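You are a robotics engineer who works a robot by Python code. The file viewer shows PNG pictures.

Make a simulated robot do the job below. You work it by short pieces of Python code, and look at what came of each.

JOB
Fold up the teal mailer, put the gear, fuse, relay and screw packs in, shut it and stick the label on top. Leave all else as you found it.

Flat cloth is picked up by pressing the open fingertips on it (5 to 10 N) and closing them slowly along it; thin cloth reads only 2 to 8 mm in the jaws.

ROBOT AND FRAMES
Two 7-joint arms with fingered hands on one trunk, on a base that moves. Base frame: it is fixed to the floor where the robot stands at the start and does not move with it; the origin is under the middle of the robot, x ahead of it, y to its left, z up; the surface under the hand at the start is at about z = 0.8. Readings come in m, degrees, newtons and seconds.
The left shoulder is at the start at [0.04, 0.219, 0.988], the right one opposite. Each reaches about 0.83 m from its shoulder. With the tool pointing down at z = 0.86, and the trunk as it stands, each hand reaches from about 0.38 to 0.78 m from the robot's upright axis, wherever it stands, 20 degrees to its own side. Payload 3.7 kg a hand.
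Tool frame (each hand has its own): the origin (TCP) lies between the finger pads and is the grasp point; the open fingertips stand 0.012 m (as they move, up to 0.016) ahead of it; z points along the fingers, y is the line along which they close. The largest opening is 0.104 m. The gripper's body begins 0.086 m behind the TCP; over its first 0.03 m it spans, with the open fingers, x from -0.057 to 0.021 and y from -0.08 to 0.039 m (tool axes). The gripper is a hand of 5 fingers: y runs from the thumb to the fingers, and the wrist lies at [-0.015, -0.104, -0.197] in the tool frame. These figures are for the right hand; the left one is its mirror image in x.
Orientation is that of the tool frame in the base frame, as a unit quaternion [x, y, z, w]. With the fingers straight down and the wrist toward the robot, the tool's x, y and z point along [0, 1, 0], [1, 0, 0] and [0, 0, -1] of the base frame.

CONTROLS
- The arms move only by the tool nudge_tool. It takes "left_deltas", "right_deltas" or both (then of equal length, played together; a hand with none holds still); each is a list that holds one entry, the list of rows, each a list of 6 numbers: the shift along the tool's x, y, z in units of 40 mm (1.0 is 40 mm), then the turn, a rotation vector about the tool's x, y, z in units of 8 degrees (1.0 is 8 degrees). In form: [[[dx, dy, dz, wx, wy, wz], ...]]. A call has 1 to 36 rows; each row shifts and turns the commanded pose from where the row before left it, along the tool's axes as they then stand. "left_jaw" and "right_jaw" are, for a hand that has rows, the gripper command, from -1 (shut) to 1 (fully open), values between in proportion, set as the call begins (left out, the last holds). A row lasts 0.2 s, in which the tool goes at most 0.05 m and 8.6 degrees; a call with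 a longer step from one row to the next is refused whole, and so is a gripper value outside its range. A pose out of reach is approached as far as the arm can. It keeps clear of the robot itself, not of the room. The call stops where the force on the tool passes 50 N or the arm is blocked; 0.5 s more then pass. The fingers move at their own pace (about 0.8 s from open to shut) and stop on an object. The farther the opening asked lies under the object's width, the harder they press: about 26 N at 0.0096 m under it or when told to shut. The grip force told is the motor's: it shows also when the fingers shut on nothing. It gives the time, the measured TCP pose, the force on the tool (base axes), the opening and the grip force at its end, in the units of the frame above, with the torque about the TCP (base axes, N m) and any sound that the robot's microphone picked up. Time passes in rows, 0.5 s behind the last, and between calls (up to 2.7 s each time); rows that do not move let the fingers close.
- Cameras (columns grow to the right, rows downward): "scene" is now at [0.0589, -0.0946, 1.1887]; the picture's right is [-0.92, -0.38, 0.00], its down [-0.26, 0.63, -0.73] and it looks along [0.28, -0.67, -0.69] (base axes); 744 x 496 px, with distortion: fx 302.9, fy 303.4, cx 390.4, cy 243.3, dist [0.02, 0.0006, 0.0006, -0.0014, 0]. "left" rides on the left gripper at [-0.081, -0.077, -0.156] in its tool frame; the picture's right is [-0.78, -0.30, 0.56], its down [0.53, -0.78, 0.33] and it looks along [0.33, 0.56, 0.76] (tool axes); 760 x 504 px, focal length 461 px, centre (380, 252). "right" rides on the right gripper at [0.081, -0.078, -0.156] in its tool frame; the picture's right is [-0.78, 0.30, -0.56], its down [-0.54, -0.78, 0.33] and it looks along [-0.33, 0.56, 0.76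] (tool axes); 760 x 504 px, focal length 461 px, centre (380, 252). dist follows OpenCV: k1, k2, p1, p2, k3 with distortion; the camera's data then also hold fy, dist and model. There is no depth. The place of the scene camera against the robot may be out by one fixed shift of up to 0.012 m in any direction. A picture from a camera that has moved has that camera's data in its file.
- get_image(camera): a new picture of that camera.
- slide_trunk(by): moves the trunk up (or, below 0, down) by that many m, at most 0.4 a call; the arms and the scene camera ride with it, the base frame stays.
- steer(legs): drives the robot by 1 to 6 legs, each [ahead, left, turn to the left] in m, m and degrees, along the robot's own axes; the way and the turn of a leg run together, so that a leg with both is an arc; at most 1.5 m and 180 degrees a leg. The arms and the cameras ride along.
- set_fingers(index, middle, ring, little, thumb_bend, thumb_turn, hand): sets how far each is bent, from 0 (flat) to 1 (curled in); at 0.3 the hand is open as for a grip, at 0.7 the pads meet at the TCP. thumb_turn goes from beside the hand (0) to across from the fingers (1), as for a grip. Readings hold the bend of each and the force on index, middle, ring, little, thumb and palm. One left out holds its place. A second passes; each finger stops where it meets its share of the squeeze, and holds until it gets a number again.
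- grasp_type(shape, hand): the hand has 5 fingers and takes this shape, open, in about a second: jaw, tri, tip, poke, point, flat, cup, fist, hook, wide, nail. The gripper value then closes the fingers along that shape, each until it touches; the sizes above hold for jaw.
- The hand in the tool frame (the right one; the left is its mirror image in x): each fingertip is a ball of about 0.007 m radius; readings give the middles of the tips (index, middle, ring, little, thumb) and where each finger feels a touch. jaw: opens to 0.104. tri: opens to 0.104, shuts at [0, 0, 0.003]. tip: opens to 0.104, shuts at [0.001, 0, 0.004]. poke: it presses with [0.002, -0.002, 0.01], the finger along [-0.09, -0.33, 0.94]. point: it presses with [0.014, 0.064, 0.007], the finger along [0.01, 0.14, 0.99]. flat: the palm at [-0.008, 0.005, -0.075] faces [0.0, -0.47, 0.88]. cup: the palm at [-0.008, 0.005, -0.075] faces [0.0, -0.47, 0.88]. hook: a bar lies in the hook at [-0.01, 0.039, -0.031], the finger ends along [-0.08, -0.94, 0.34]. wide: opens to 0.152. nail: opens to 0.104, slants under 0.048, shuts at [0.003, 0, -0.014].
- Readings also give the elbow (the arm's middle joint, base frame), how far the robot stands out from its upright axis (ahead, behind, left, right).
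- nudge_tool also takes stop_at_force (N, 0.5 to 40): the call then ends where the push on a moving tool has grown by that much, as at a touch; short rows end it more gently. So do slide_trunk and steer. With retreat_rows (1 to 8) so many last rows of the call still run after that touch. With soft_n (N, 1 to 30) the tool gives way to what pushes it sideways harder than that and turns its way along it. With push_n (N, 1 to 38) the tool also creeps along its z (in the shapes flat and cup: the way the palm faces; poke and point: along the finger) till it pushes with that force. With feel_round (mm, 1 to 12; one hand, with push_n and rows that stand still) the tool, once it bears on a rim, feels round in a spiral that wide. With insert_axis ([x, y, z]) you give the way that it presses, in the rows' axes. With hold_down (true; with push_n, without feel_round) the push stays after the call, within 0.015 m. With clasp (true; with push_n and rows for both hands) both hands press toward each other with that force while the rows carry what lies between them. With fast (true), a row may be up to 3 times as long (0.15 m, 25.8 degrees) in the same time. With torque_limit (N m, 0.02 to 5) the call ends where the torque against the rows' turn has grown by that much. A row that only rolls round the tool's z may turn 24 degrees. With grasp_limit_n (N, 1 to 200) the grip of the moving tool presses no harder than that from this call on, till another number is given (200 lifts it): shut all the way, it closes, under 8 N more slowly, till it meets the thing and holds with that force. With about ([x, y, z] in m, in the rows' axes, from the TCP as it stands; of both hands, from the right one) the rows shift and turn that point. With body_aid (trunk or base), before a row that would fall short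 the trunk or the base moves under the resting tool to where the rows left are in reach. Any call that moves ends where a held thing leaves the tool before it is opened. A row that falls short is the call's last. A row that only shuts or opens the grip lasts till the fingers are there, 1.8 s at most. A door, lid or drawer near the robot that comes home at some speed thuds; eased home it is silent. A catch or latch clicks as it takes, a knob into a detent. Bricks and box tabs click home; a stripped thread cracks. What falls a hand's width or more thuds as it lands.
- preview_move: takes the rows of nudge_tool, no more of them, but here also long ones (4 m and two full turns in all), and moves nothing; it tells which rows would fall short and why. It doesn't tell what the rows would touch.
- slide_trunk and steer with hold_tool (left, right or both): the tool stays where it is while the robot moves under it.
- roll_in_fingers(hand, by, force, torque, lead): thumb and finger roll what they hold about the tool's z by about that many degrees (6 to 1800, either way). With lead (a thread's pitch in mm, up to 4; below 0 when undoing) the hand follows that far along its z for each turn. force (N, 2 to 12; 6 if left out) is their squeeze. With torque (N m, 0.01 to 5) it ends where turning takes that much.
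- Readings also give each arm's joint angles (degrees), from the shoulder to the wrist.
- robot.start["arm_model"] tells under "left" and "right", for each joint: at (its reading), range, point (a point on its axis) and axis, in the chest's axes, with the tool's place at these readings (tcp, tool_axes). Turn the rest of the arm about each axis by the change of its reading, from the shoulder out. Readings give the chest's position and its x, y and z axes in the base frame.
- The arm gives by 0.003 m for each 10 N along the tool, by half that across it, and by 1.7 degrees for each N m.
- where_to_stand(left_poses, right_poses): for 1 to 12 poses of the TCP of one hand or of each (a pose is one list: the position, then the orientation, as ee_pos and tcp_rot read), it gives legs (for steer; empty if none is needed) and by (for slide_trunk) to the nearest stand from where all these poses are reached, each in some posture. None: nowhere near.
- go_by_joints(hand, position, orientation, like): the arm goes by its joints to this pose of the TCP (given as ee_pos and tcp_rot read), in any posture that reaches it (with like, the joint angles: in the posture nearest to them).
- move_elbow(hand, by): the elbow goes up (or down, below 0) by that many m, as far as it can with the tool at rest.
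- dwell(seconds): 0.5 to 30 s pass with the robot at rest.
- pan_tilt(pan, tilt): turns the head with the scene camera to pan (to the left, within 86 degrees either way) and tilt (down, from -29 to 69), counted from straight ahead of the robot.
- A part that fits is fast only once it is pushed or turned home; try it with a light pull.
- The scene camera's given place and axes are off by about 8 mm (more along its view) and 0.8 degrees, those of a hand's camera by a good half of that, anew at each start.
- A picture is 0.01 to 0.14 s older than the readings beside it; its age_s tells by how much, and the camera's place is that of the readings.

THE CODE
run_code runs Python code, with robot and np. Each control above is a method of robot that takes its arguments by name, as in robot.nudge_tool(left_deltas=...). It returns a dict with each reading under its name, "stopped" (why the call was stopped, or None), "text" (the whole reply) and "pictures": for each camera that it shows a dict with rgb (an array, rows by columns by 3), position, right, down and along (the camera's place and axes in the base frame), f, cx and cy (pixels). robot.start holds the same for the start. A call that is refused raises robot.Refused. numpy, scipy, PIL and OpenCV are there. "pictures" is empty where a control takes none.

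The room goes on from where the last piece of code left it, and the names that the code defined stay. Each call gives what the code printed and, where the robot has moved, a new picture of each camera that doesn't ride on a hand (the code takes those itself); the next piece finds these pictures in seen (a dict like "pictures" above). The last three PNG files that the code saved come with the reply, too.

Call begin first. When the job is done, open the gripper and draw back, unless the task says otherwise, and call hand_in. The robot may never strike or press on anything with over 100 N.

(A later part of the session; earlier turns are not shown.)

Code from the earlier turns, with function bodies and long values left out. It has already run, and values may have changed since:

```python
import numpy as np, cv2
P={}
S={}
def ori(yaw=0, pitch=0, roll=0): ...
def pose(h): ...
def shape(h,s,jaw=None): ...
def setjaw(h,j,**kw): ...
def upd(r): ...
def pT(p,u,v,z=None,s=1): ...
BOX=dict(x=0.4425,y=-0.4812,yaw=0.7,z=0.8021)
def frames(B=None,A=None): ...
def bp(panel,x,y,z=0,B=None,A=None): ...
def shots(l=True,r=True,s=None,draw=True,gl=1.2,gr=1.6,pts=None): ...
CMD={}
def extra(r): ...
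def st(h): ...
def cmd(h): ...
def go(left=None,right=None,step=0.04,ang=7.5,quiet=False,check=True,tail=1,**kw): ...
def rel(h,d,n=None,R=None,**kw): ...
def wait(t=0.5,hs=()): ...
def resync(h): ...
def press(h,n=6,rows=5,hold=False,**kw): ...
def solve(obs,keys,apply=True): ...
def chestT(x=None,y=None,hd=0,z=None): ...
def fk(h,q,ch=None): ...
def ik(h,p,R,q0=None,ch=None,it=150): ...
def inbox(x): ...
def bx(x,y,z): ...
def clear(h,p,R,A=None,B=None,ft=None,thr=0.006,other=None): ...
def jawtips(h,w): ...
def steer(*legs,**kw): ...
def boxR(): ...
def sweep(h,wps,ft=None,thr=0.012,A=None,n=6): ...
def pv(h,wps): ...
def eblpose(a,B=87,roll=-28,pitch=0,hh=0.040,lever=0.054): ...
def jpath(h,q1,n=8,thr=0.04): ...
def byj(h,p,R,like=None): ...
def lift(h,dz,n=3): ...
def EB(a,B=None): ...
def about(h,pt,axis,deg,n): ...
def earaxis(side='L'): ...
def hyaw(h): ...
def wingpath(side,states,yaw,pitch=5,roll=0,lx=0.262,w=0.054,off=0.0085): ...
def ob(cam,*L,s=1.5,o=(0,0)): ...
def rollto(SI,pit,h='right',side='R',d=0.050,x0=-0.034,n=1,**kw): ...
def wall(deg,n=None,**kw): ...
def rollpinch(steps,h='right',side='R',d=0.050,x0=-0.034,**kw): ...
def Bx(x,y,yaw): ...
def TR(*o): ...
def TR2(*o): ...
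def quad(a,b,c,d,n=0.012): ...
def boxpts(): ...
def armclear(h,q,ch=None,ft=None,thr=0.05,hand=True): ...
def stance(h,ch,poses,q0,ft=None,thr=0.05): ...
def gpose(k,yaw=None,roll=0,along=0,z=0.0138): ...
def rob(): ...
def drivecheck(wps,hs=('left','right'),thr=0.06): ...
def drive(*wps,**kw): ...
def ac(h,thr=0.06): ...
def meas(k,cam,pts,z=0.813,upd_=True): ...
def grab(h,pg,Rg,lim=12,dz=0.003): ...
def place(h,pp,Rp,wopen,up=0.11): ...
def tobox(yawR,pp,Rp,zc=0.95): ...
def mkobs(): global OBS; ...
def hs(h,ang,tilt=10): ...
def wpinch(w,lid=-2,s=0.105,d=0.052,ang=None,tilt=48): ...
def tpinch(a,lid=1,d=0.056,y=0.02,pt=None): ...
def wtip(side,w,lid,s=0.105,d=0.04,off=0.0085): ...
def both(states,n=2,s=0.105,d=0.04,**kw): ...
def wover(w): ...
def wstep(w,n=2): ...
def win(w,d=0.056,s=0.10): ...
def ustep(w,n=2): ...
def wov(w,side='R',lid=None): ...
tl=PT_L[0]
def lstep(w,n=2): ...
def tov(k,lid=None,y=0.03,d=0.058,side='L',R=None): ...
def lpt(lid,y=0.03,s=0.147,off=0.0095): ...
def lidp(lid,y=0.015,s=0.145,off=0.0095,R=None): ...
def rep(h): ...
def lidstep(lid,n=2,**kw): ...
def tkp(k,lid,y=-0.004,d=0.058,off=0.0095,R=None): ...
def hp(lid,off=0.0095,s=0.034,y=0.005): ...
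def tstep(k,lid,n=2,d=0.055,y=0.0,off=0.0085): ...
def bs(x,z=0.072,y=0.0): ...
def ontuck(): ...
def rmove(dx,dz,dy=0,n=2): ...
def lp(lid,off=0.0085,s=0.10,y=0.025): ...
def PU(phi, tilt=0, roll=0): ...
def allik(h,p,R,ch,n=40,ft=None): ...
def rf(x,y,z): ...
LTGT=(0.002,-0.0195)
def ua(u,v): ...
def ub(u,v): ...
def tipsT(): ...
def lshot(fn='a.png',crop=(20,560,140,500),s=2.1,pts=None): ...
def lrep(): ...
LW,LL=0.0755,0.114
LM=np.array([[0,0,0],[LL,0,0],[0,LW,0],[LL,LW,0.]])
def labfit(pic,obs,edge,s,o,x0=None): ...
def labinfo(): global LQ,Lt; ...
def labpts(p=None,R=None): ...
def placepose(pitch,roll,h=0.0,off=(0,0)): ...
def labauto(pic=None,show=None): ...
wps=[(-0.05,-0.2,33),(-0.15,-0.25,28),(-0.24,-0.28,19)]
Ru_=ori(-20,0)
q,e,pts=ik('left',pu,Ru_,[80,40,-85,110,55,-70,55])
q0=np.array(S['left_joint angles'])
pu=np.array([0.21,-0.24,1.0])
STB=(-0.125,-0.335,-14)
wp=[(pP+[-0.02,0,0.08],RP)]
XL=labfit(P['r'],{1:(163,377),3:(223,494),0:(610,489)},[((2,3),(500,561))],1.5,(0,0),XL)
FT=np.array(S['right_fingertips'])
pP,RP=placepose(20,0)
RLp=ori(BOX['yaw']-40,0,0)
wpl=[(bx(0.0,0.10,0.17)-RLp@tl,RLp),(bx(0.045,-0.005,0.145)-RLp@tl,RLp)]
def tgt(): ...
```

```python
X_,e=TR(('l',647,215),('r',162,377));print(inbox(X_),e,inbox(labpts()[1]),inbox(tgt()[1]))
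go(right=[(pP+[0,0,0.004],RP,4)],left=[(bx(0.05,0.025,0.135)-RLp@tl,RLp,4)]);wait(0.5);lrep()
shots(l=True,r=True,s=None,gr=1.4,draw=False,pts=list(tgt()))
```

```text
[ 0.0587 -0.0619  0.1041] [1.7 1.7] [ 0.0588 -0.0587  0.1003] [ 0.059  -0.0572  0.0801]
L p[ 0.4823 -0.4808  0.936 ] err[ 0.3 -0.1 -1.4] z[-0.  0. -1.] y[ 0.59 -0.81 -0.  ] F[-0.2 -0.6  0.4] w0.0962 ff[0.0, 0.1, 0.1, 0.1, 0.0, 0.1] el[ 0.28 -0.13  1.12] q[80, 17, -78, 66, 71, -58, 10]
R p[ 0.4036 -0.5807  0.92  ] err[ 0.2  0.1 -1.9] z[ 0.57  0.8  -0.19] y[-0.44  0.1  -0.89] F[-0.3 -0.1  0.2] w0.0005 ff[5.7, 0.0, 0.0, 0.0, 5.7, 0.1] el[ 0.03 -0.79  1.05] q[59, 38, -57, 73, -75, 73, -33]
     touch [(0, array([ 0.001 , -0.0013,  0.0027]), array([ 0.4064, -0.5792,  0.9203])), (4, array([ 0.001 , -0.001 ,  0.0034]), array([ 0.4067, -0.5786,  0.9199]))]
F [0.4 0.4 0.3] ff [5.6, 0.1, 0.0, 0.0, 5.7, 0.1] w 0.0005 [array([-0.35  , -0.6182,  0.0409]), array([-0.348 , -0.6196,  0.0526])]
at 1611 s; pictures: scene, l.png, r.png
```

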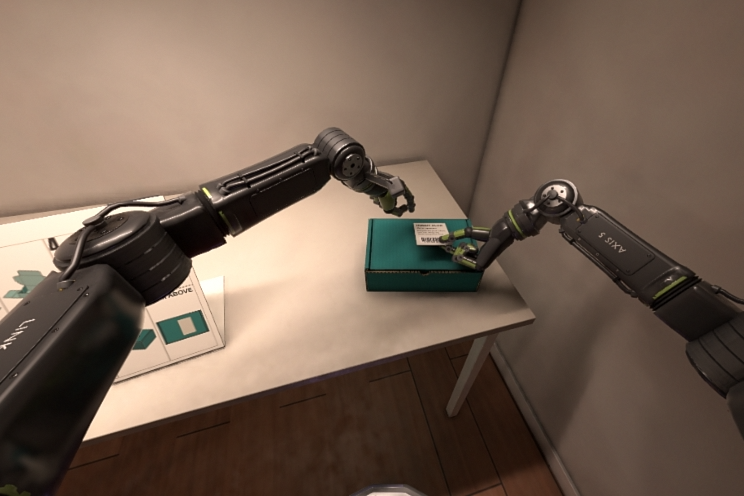

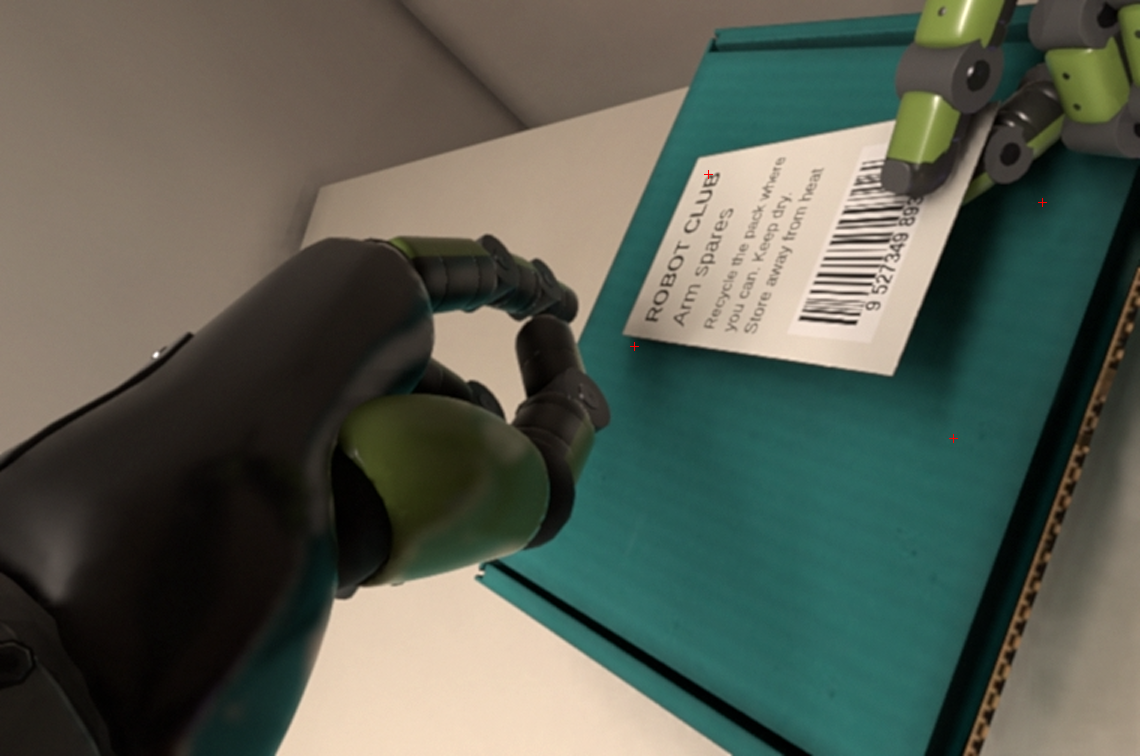

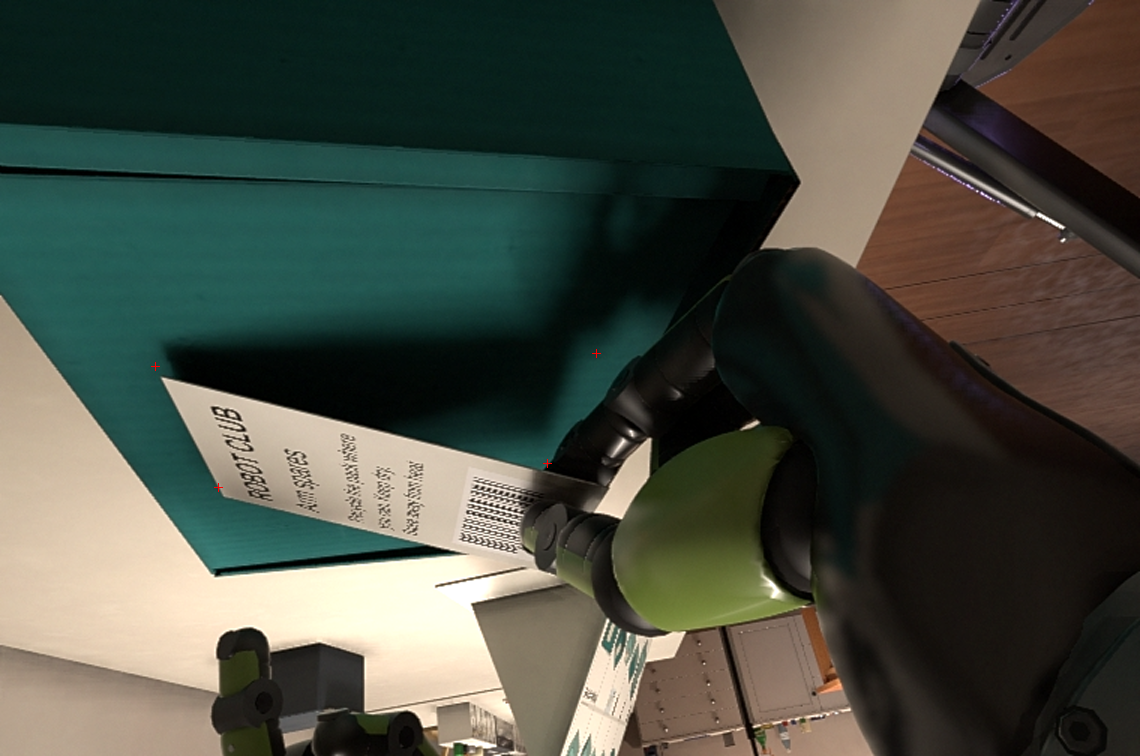

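```python
for nm,l,r in (('far-right',(698,158),(161,377)),('far-left',(623,335),(222,495)),('box rear-left outer',(477,576),(215,575)),('lid rear-left',(487,561),(214,569))):
    X_,e=TR(('l',)+l,('r',)+r);print(nm,inbox(X_),e)
for nm,c,uv in (('box rear-right outer','l',(716,29)),('lid rear-right','l',(709,52)),('box rear-left','l',(477,576)),('lid rear-left','l',(487,561)),('box front-right outer','r',(799,182)),('right wall edge','r',(0,122)),('rear-left','r',(215,575))):
    print(nm,[np.round(inbox(pT(P[c],*uv,z=BOX['z']+z,s=1.5)),4) for z in (0.078,0.081)])
```

```text
far-right [ 0.0586 -0.0595  0.0865] [2.6 2.6]
far-left [0.0589 0.0165 0.0854] [2.4 2.4]
box rear-left outer [0.0823 0.1246 0.0789] [2.8 2.8]
lid rear-left [0.0814 0.1178 0.0782] [2.7 2.7]
box rear-right outer [array([ 0.0875, -0.128 ,  0.078 ]), array([ 0.0849, -0.1253,  0.081 ])]
lid rear-right [array([ 0.0858, -0.1163,  0.078 ]), array([ 0.0833, -0.1138,  0.081 ])]
box rear-left [array([0.0867, 0.1255, 0.078 ]), array([0.0841, 0.1247, 0.081 ])]
lid rear-left [array([0.0851, 0.1184, 0.078 ]), array([0.0825, 0.1176, 0.081 ])]
box front-right outer [array([-0.0844, -0.1252,  0.078 ]), array([-0.0818, -0.1279,  0.081 ])]
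right wall edge [array([ 0.0642, -0.1273,  0.078 ]), array([ 0.0625, -0.1299,  0.081 ])]
rear-left [array([0.0795, 0.1216, 0.078 ]), array([0.0774, 0.1119, 0.081 ])]
at 1611 s; pictures: none, as the robot has not moved
```

```python
p2,R2=placepose(22.5,0,h=-0.0045,off=(0,0.0015));print(inbox(p2),inbox(pose('right')[0]),clear('right',p2,R2,ft=FT,thr=0.012))
go(right=[(p2,R2,4)],left=[(bx(0.048,0.01,0.12)-RLp@tl,RLp,4)]);wait(0.5);lrep()
shots(l=True,r=True,s=None,gr=1.4,draw=False,pts=list(tgt()))
```

```text
[-0.0393 -0.0389  0.1157] [-0.0409 -0.0404  0.1181] {'f0/lid': 7, 'f0/tuck': 12, 'f0/rR': 12, 'f0/IR': 12}
L p[ 0.476  -0.4962  0.9218] err[-0.5 -1.4 -0.6] z[-0.  0. -1.] y[ 0.59 -0.81 -0.  ] F[ 0.5 -0.7  0.7] w0.0962 ff[0.0, 0.0, 0.1, 0.1, 0.0, 0.1] el[ 0.28 -0.15  1.11] q[78, 14, -79, 65, 70, -56, 11]
R p[ 0.4045 -0.579   0.9165] err[-1.   0.7 -1.3] z[ 0.56  0.81 -0.2 ] y[-0.47  0.11 -0.88] F[ 0.   0.  -0.3] w0.0005 ff[5.7, 0.0, 0.1, 0.0, 5.7, 0.1] el[ 0.04 -0.78  1.05] q[60, 36, -57, 71, -74, 75, -33]
     touch [(0, array([ 0.0011, -0.0013,  0.0037]), array([ 0.4079, -0.5768,  0.9164])), (4, array([ 0.0007, -0.0009,  0.003 ]), array([ 0.407 , -0.5771,  0.9164]))]
F [-0.8 -0.5  0.8] ff [5.7, 0.0, 0.1, 0.1, 5.7, 0.1] w 0.0005 [array([-0.3491, -0.6166,  0.0371]), array([-0.3467, -0.6182,  0.0488])]
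at 1613 s; pictures: scene, l.png, r.png
```

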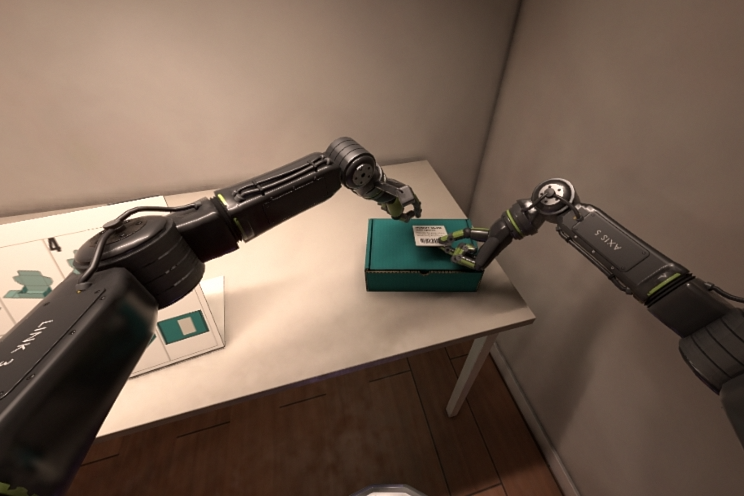

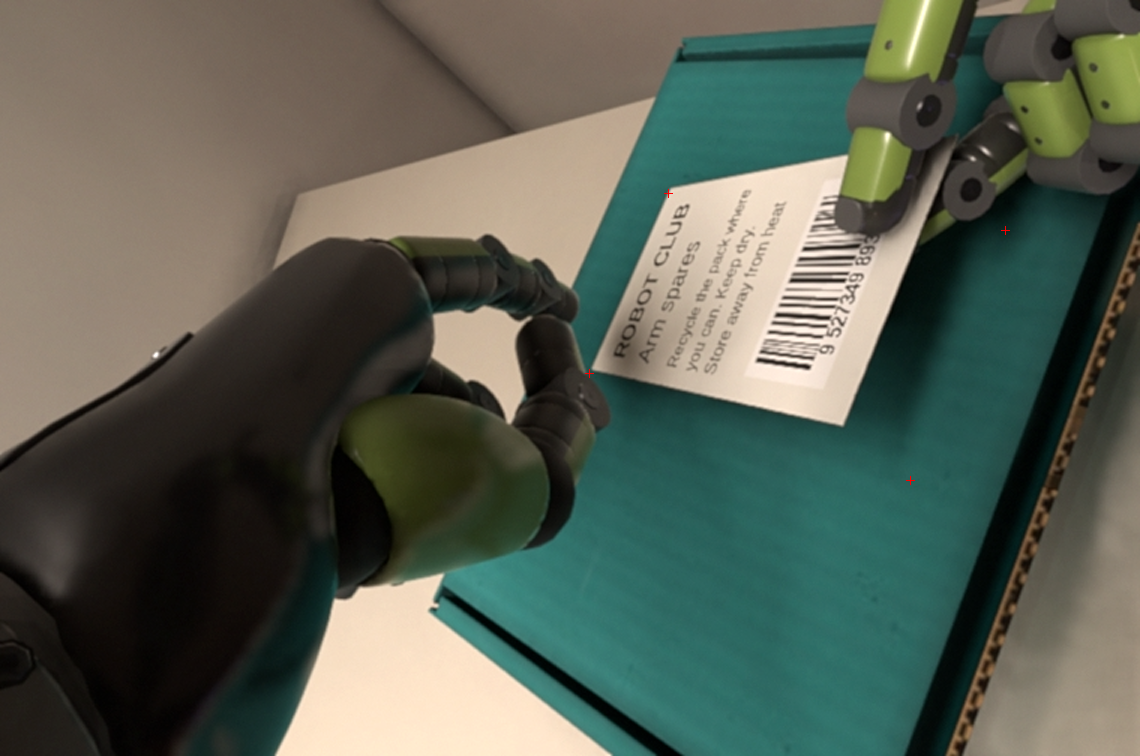

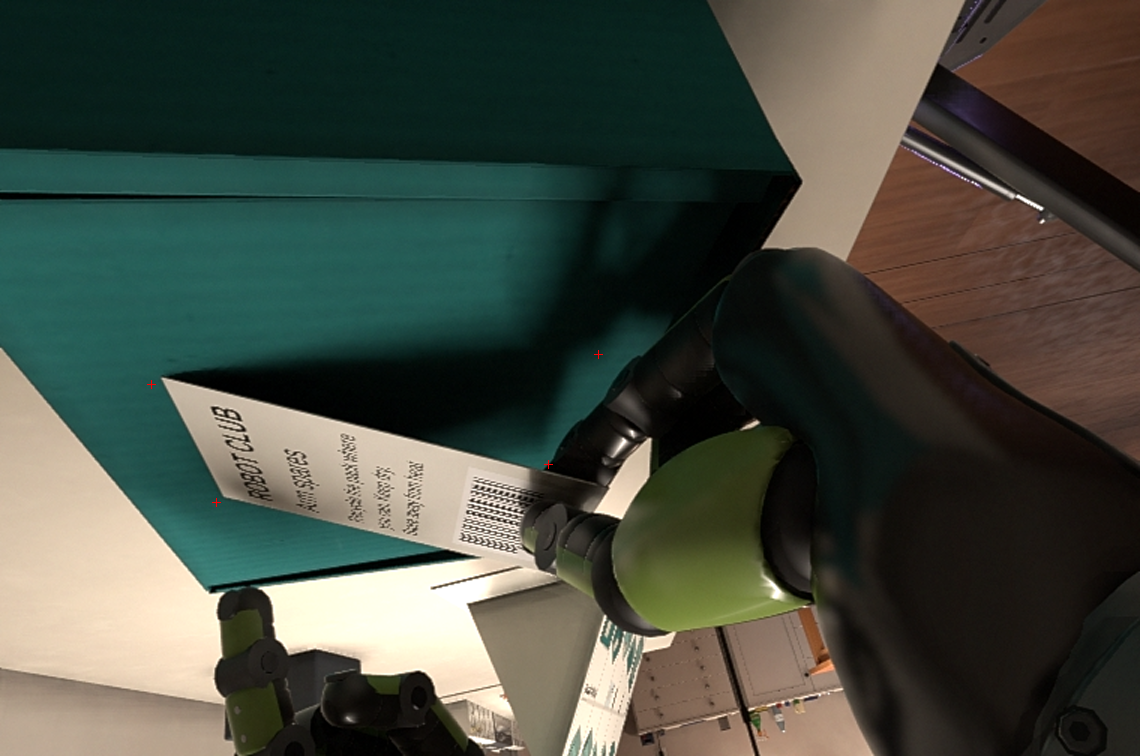

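```python
wpl=[(bx(0.0505,-0.0195,0.106)-RLp@tl,RLp,3),(bx(0.0505,-0.0195,0.096)-RLp@tl,RLp,3)]
print(sweep('left',wpl,thr=0.012))
go(left=wpl,quiet=True);wait(0.5);rep('left')
z=0.096
while z>0.085 and S['left_finger forces'][0]<0.3:
    z-=0.001;go(left=[(bx(0.0505,-0.0195,z)-RLp@tl,RLp,1)],quiet=True);rep('left')
lrep()
shots(l=True,r=True,s=None,gr=1.4,draw=False,pts=list(tgt()))
```

```text
{'f0/lid': (10, 1)}
   l tip [ 0.0526 -0.0206  0.0951] F [ 0.9 -0.6 -0.4] [0.1, 0.0, 0.0, 0.0, 0.0, 0.1] []
   l tip [ 0.053  -0.0206  0.095 ] F [-0.5 -0.4 -0.2] [0.0, 0.1, 0.0, 0.0, 0.0, 0.1] []
   l tip [ 0.0521 -0.0208  0.0925] F [-0.1  0.4 -0.6] [0.0, 0.0, 0.0, 0.1, 0.1, 0.0] []
   l tip [ 0.0525 -0.0208  0.0922] F [0.3 0.2 0.1] [0.1, 0.0, 0.0, 0.0, 0.0, 0.1] []
   l tip [ 0.0518 -0.0206  0.092 ] F [ 0.8 -0.3  0.9] [0.0, 0.0, 0.1, 0.1, 0.0, 0.0] []
   l tip [ 0.0525 -0.0217  0.0899] F [0.2 0.8 0.4] [0.0, 0.0, 0.0, 0.0, 0.0, 0.0] []
   l tip [ 0.0504 -0.0211  0.09  ] F [ 0.  -0.9  0. ] [0.0, 0.0, 0.1, 0.0, 0.1, 0.1] []
   l tip [ 0.0508 -0.0212  0.0897] F [ 0.6  0.8 -0.2] [0.0, 0.1, 0.1, 0.1, 0.0, 0.0] []
   l tip [ 0.0513 -0.0212  0.0879] F [-0.6 -0.1  0.7] [0.6, 0.1, 0.1, 0.1, 0.0, 0.1] [(0, array([ 0.0493, -0.0214,  0.0812]))]
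F [ 0.   1.2 -1.1] ff [6.1, 0.1, 0.0, 0.0, 6.1, 0.0] w 0.0017 [array([-0.3486, -0.617 ,  0.0382]), array([-0.3448, -0.6182,  0.048 ])]
at 1620 s; pictures: scene, l.png, r.png
```

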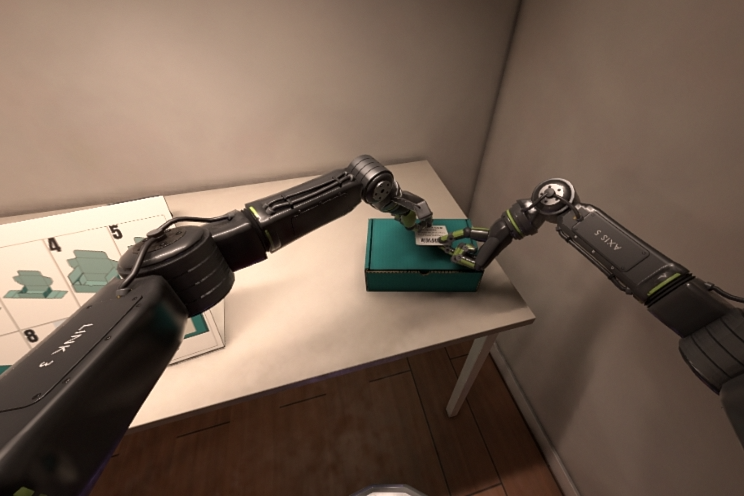

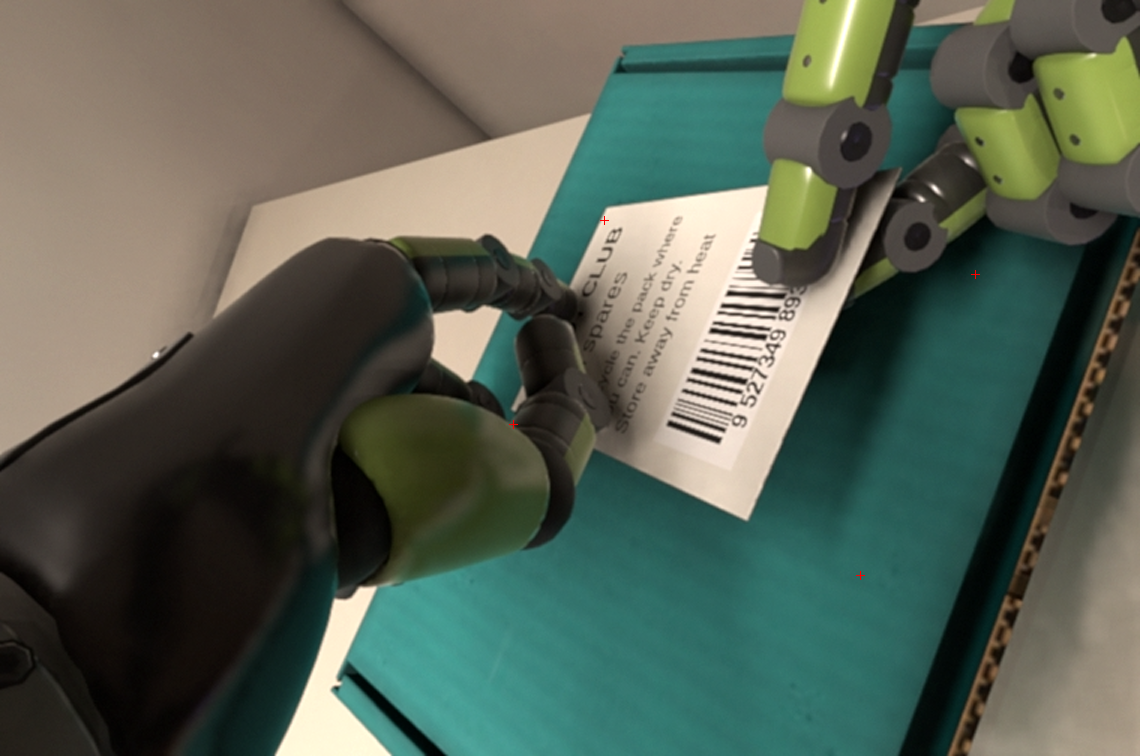

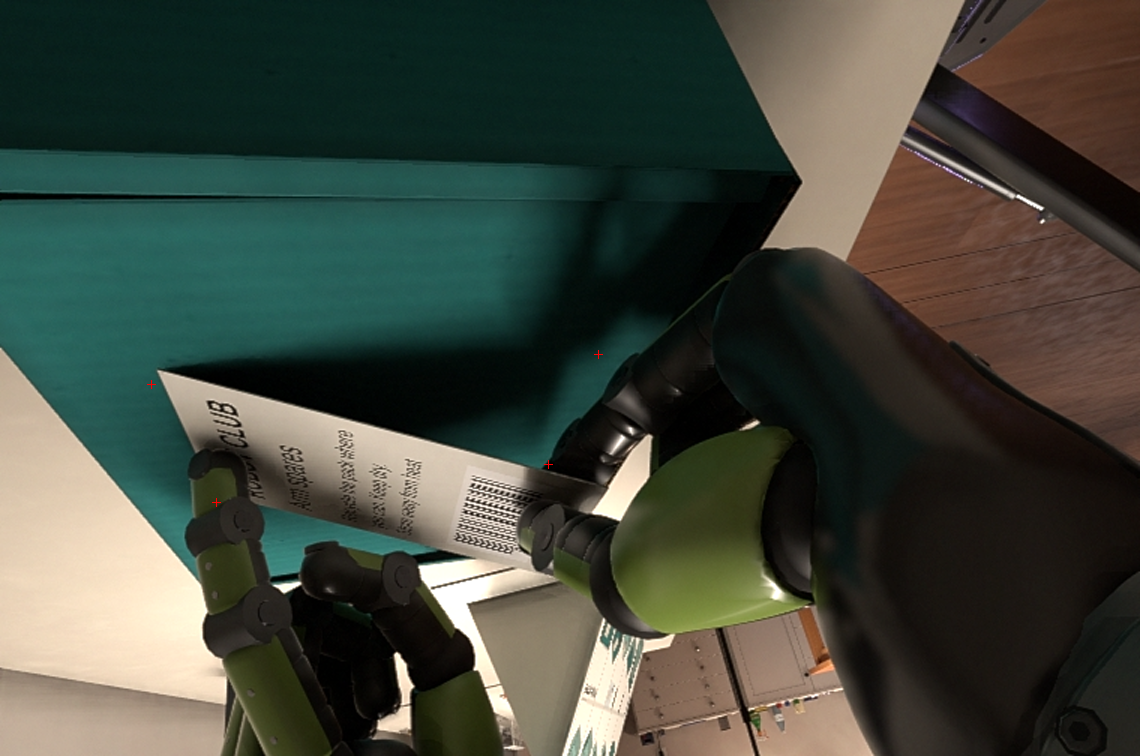

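```python
rel('left',boxR()@np.array([0,0.002,0]),2,quiet=True)
press('left',1.5,rows=3,hold=True);rep('left')
setjaw('right',2*0.012/0.104-1);wait(0.6);rep('right');rep('left')
shots(l=True,r=True,s=None,gr=1.4,draw=False,pts=list(tgt()))
```

```text
L p[ 0.4717 -0.524   0.8897] z[-0.  0. -1.] y[ 0.59 -0.81 -0.  ] F[ 0.7 -0.8  0.7] w0.0959 ff[0.8, 0.1, 0.0, 0.0, 0.1, 0.1] el[ 0.27 -0.18  1.1 ] q[76, 9, -79, 59, 67, -53, 11]
     touch [(0, array([-0.0147,  0.0614,  0.0052]), array([ 0.4959, -0.5823,  0.8844]))]
   l tip [ 0.0503 -0.0201  0.088 ] F [ 0.9 -0.6  0.7] [0.8, 0.1, 0.0, 0.0, 0.1, 0.1] [(0, array([ 0.0489, -0.0193,  0.0823]))]
   r tip [-0.041  -0.0359  0.1054] F [-0.2 -0.4  0.1] [0.1, 0.0, 0.0, 0.0, 0.0, 0.0] []
   l tip [ 0.0504 -0.0172  0.0894] F [0.4 0.6 1.3] [1.1, 0.0, 0.1, 0.1, 0.0, 0.0] [(0, array([ 0.0484, -0.0171,  0.0824]))]
at 1623 s; pictures: scene, l.png, r.png
```

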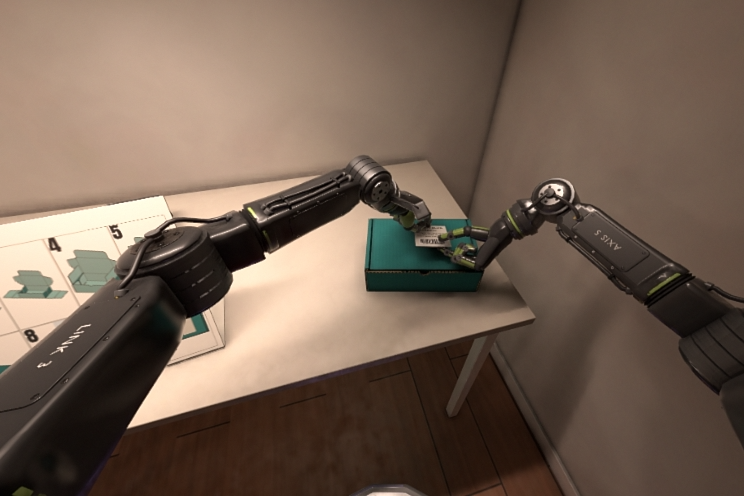

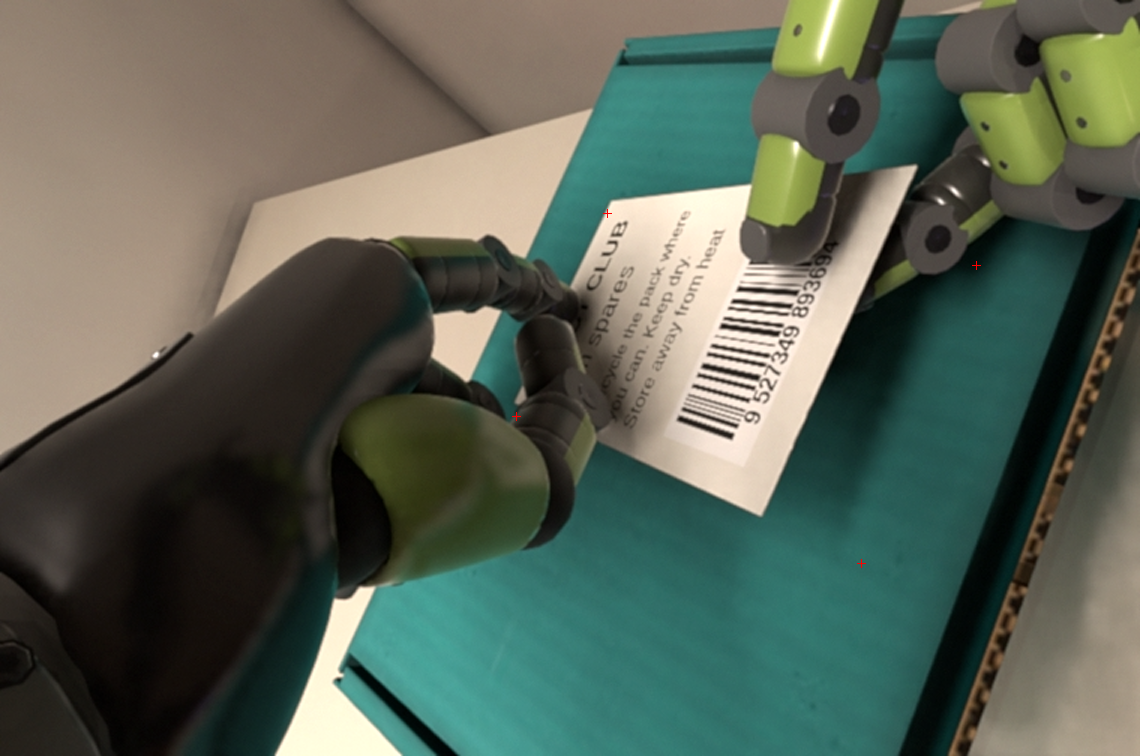

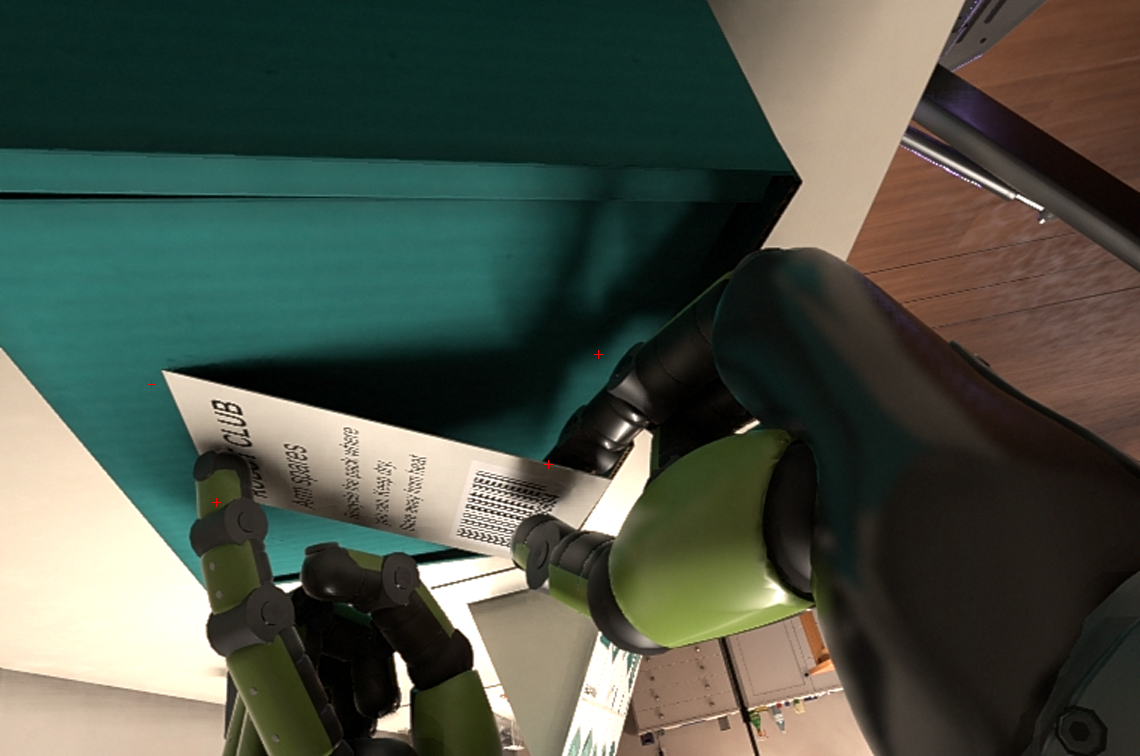

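```python
resync('right')
r=rel('right',boxR()@np.array([-0.036,0.0,0.001]),9,quiet=True);wait(0.8);rep('right');rep('left')
shots(l=True,r=True,s=(330,500,170,310),gr=1.4,draw=False,pts=list(tgt()))
```

```text
r tip [-0.0792 -0.0356  0.1052] F [-0.5 -0.5  0.3] [0.0, 0.0, 0.0, 0.0, 0.0, 0.0] []
   l tip [ 0.0522 -0.0198  0.0818] F [-0.3  0.7  1.2] [1.2, 0.1, 0.0, 0.0, 0.0, 0.1] [(0, array([ 0.0531, -0.0191,  0.077 ]))]
at 1627 s; pictures: scene, l.png, r.png, s.png
```

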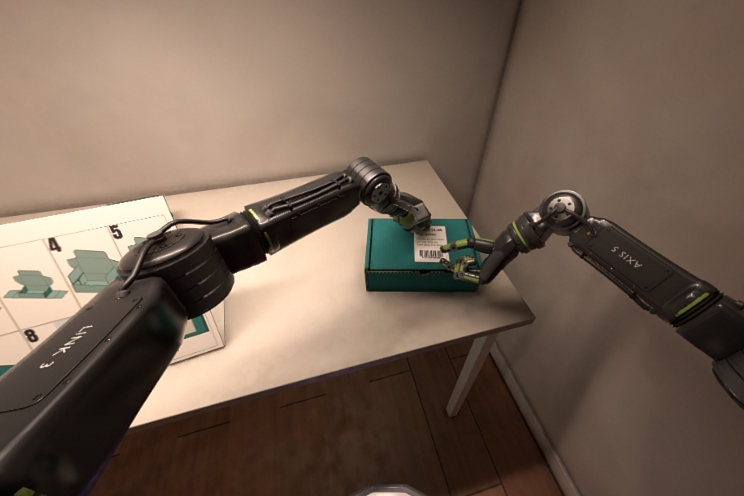

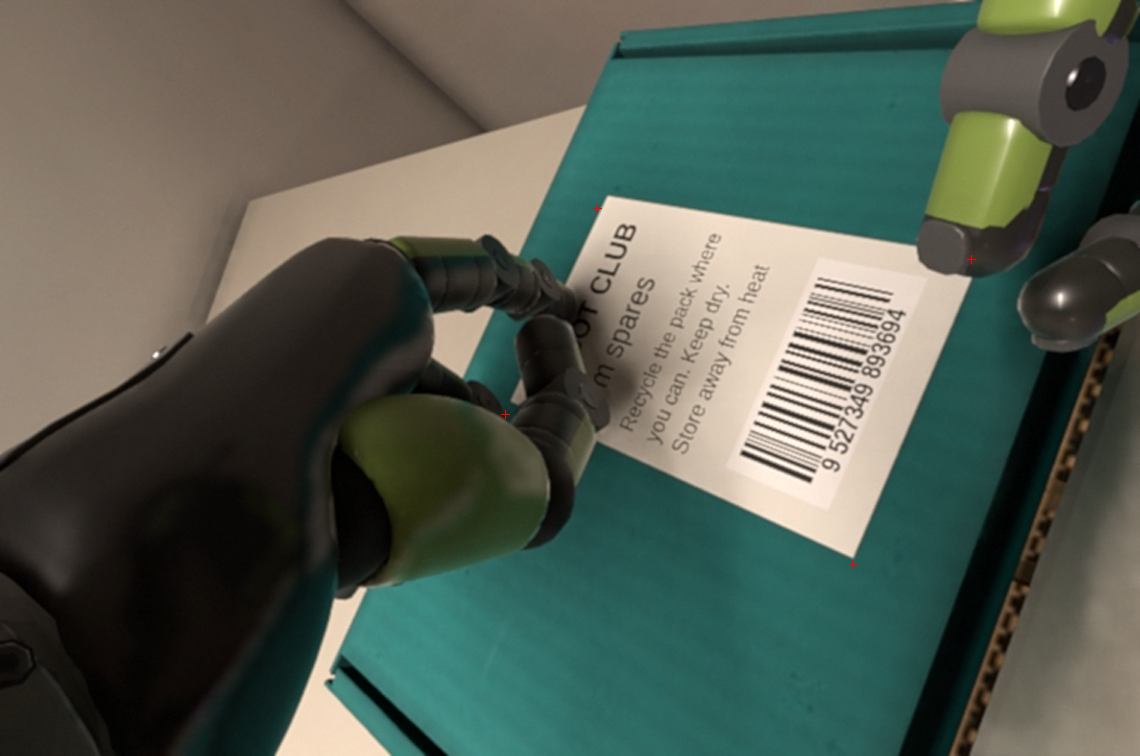

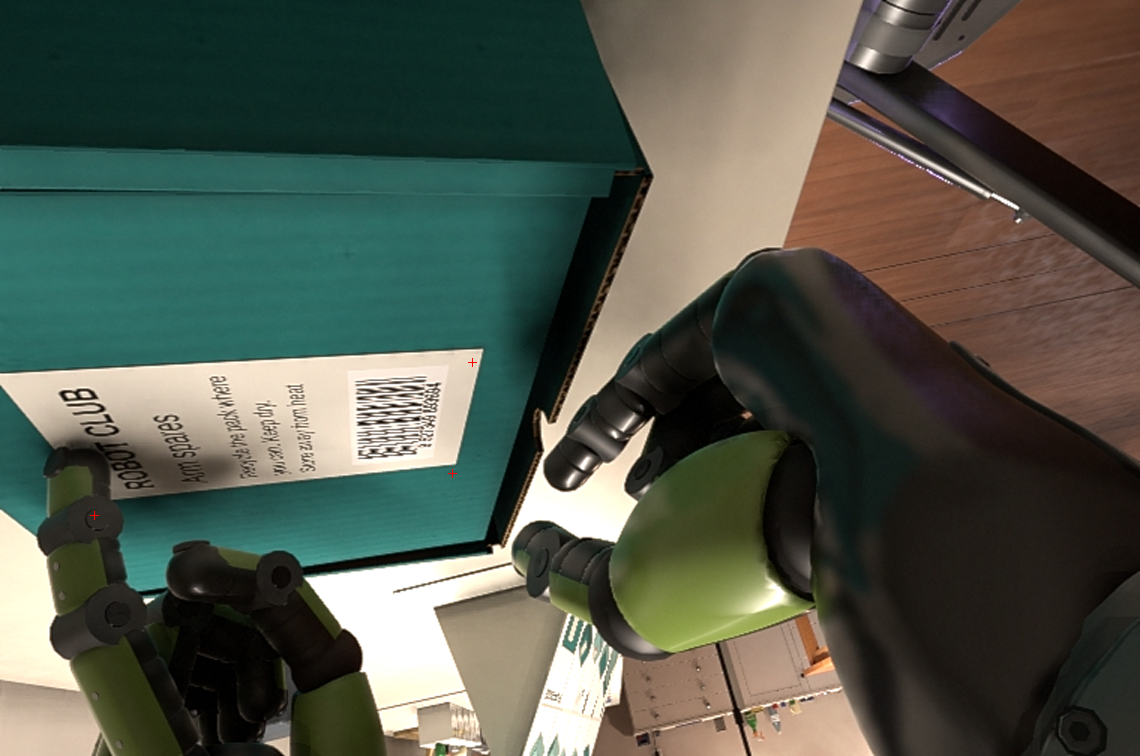

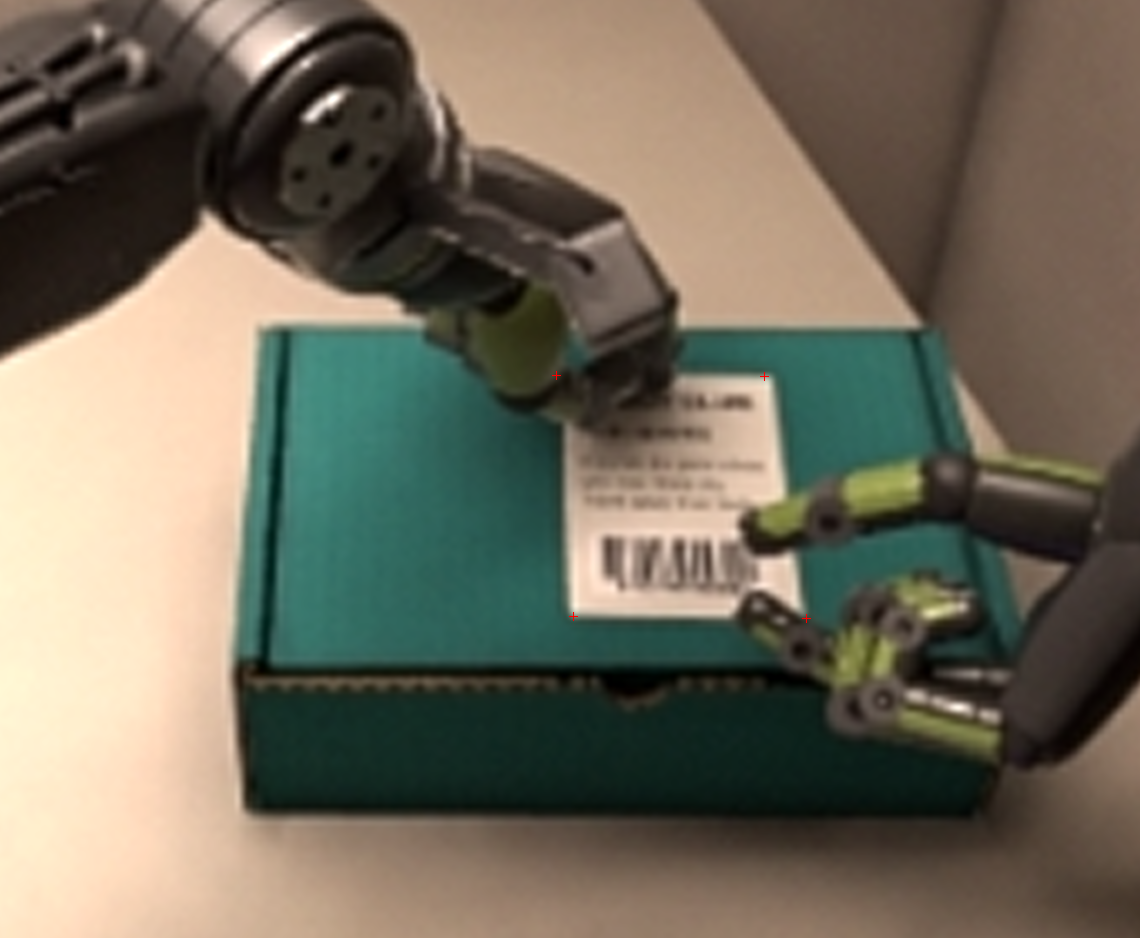

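```python
rel('right',boxR()@np.array([-0.05,-0.02,0.08]),5,quiet=True);ac('right',0.1)
lift('left',0.012,2)
def lidz(x): return 0.0765+0.048*x+0.007
def presspt(x,y,n=9,t=1.5):
    go(left=[(bx(x,y,lidz(x)+0.012)-RLp@tl,RLp),(bx(x,y,lidz(x)+0.002)-RLp@tl,RLp,2)],quiet=True)
    r=upd(robot.nudge_tool(left_deltas=[[[0]*6]*7],push_n=n,hold_down=True));CMD.pop('left',None);extra(r)
    wait(t);rep('left')
    for i in range(2):
        r=rel('left',[0,0,0.015],2,quiet=True)
        if not r['stopped']: break
    resync('left')
presspt(0.001,-0.021,10,2.0)
shots(l=True,r=False,s=(330,500,170,310),draw=False,pts=list(tgt()))
```

```text
arm right {'elbow/rwall': 90}
L p[ 0.4746 -0.5232  0.8978] z[-0.  0. -1.] y[ 0.59 -0.81 -0.  ] F[ 0.3 -0.4 -0.1] w0.0 ff[0.1, 0.1, 0.0, 0.0, 0.1, 0.0] el[ 0.27 -0.18  1.1 ] q[76, 9, -79, 59, 67, -54, 11]
   l tip [ 0.0006 -0.0231  0.0814] F [-2.   1.9  8.7] [8.9, 0.0, 0.0, 0.0, 0.0, 0.0] [(0, array([ 0.0047, -0.025 ,  0.0778]))]
at 1637 s; pictures: scene, l.png, s.png
```

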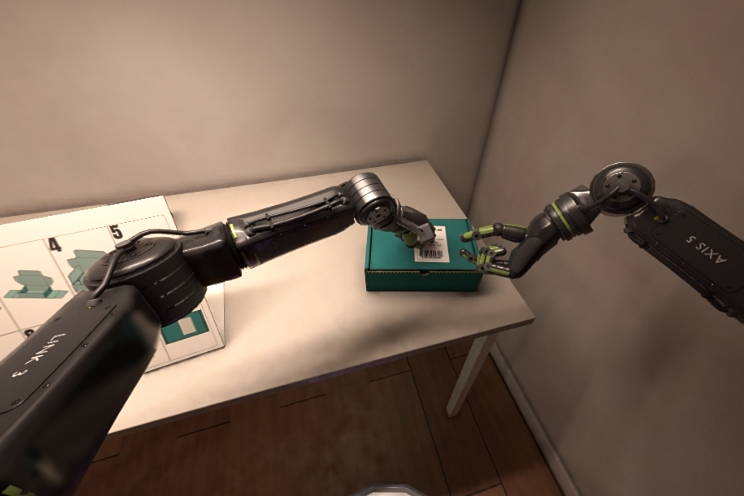

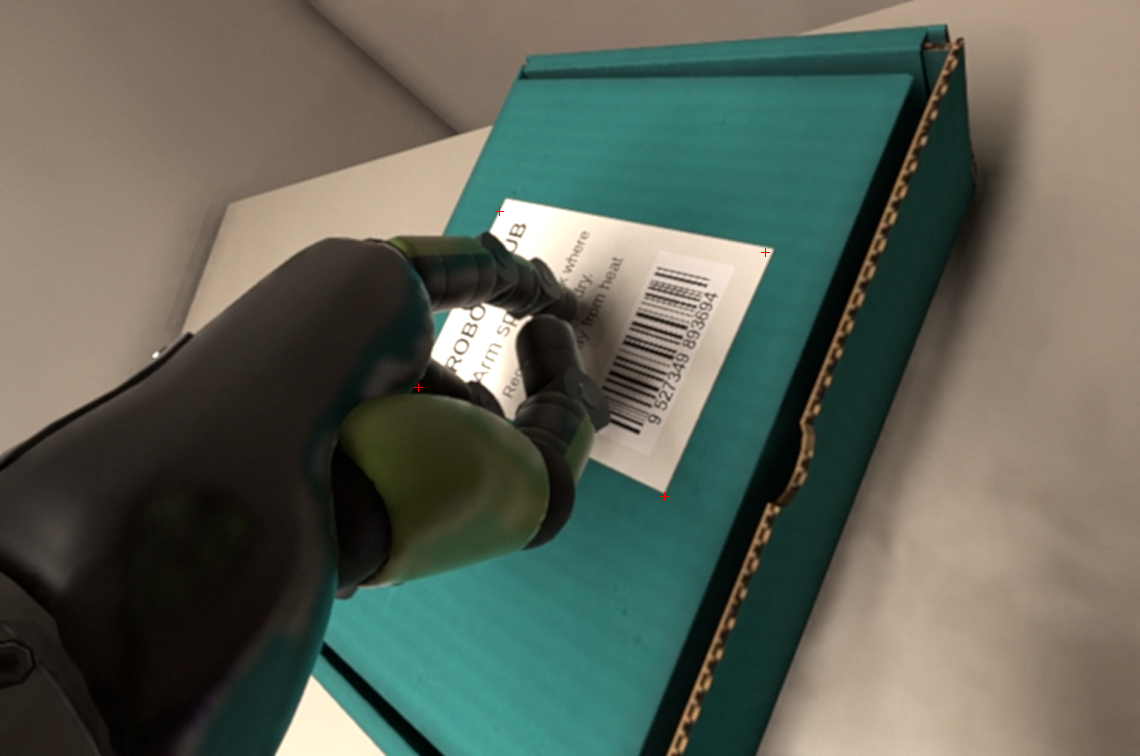

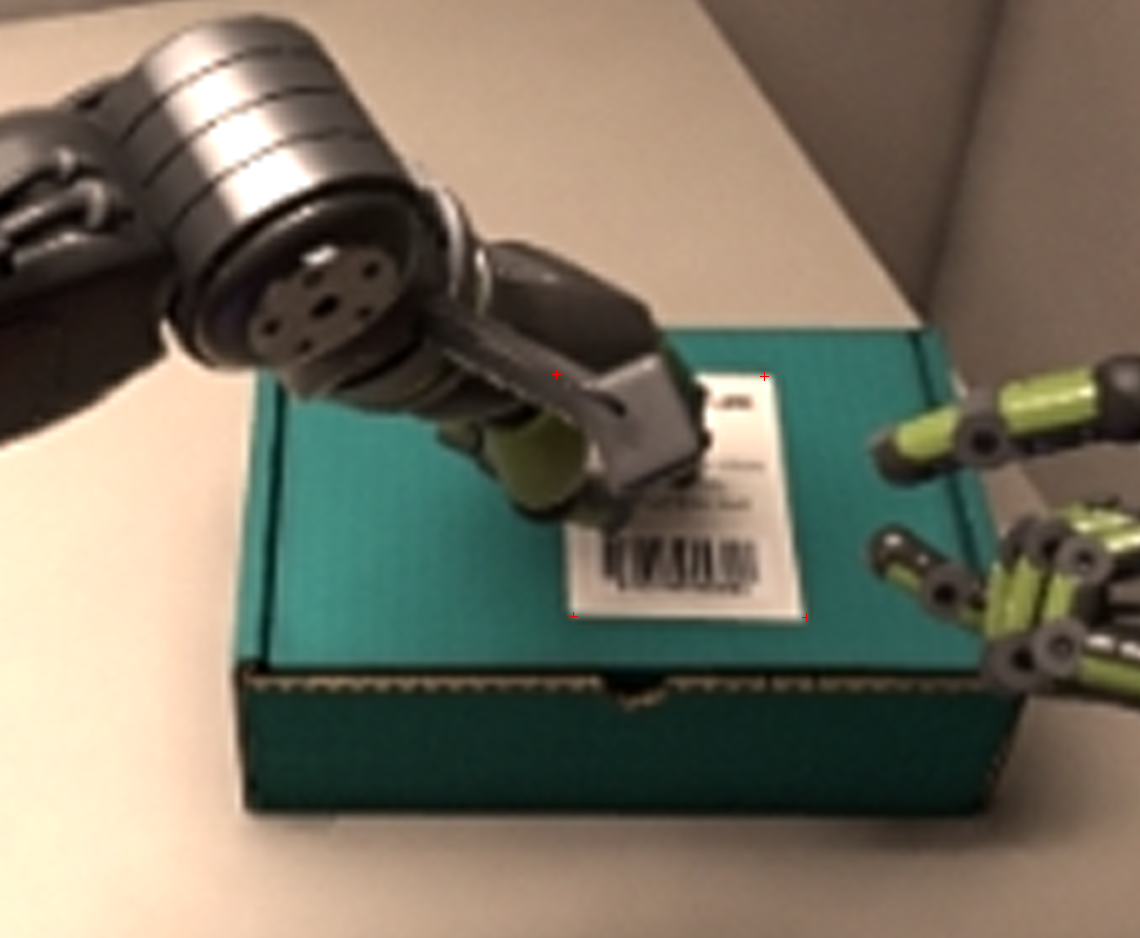

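```python
for x,y in ((0.043,0.004),(0.043,-0.021),(0.043,-0.044),(0.0,-0.044),(-0.043,-0.044),(-0.043,-0.021),(-0.043,0.004),(0.0,0.004)):
    presspt(x,y,9,1.2)
shots(l=True,r=False,s=(330,500,170,310),draw=False,pts=list(tgt()))
```

```text
l tip [0.0463 0.0001 0.0847] F [-2.1  1.9  8.3] [8.2, 0.0, 0.0, 0.0, 0.0, 0.0] [(0, array([ 0.0493, -0.0025,  0.0778]))]
   l tip [ 0.046  -0.0235  0.0828] F [-2.6  2.   8.3] [8.0, 0.0, 0.1, 0.0, 0.0, 0.0] [(0, array([ 0.0496, -0.0244,  0.0781]))]
   l tip [ 0.0466 -0.0494  0.0825] F [-1.7  1.5  7.8] [7.8, 0.0, 0.0, 0.0, 0.0, 0.0] [(0, array([ 0.0502, -0.0525,  0.0767]))]
   l tip [-0.0007 -0.0463  0.0827] F [-2.   1.9  8.8] [8.4, 0.0, 0.1, 0.0, 0.0, 0.0] [(0, array([ 0.0032, -0.0483,  0.0775]))]
   l tip [-0.0407 -0.0466  0.0809] F [-0.5  1.   8.7] [8.9, 0.0, 0.1, 0.0, 0.0, 0.1] [(0, array([-0.0371, -0.0483,  0.0759]))]
   l tip [-0.0389 -0.0241  0.0795] F [-1.6  2.3  8.9] [8.1, 0.0, 0.0, 0.1, 0.0, 0.1] [(0, array([-0.0351, -0.0256,  0.074 ]))]
   l tip [-0.0416  0.0006  0.0827] F [-3.4  1.6  8.9] [9.0, 0.0, 0.1, 0.0, 0.1, 0.1] [(0, array([-0.0391, -0.0006,  0.0767]))]
   l tip [0.0003 0.0005 0.0834] F [-1.2  2.3  8.7] [8.1, 0.0, 0.0, 0.1, 0.0, 0.0] [(0, array([0.0041, 0.    , 0.077 ]))]
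at 1680 s; pictures: scene, l.png, s.png
```

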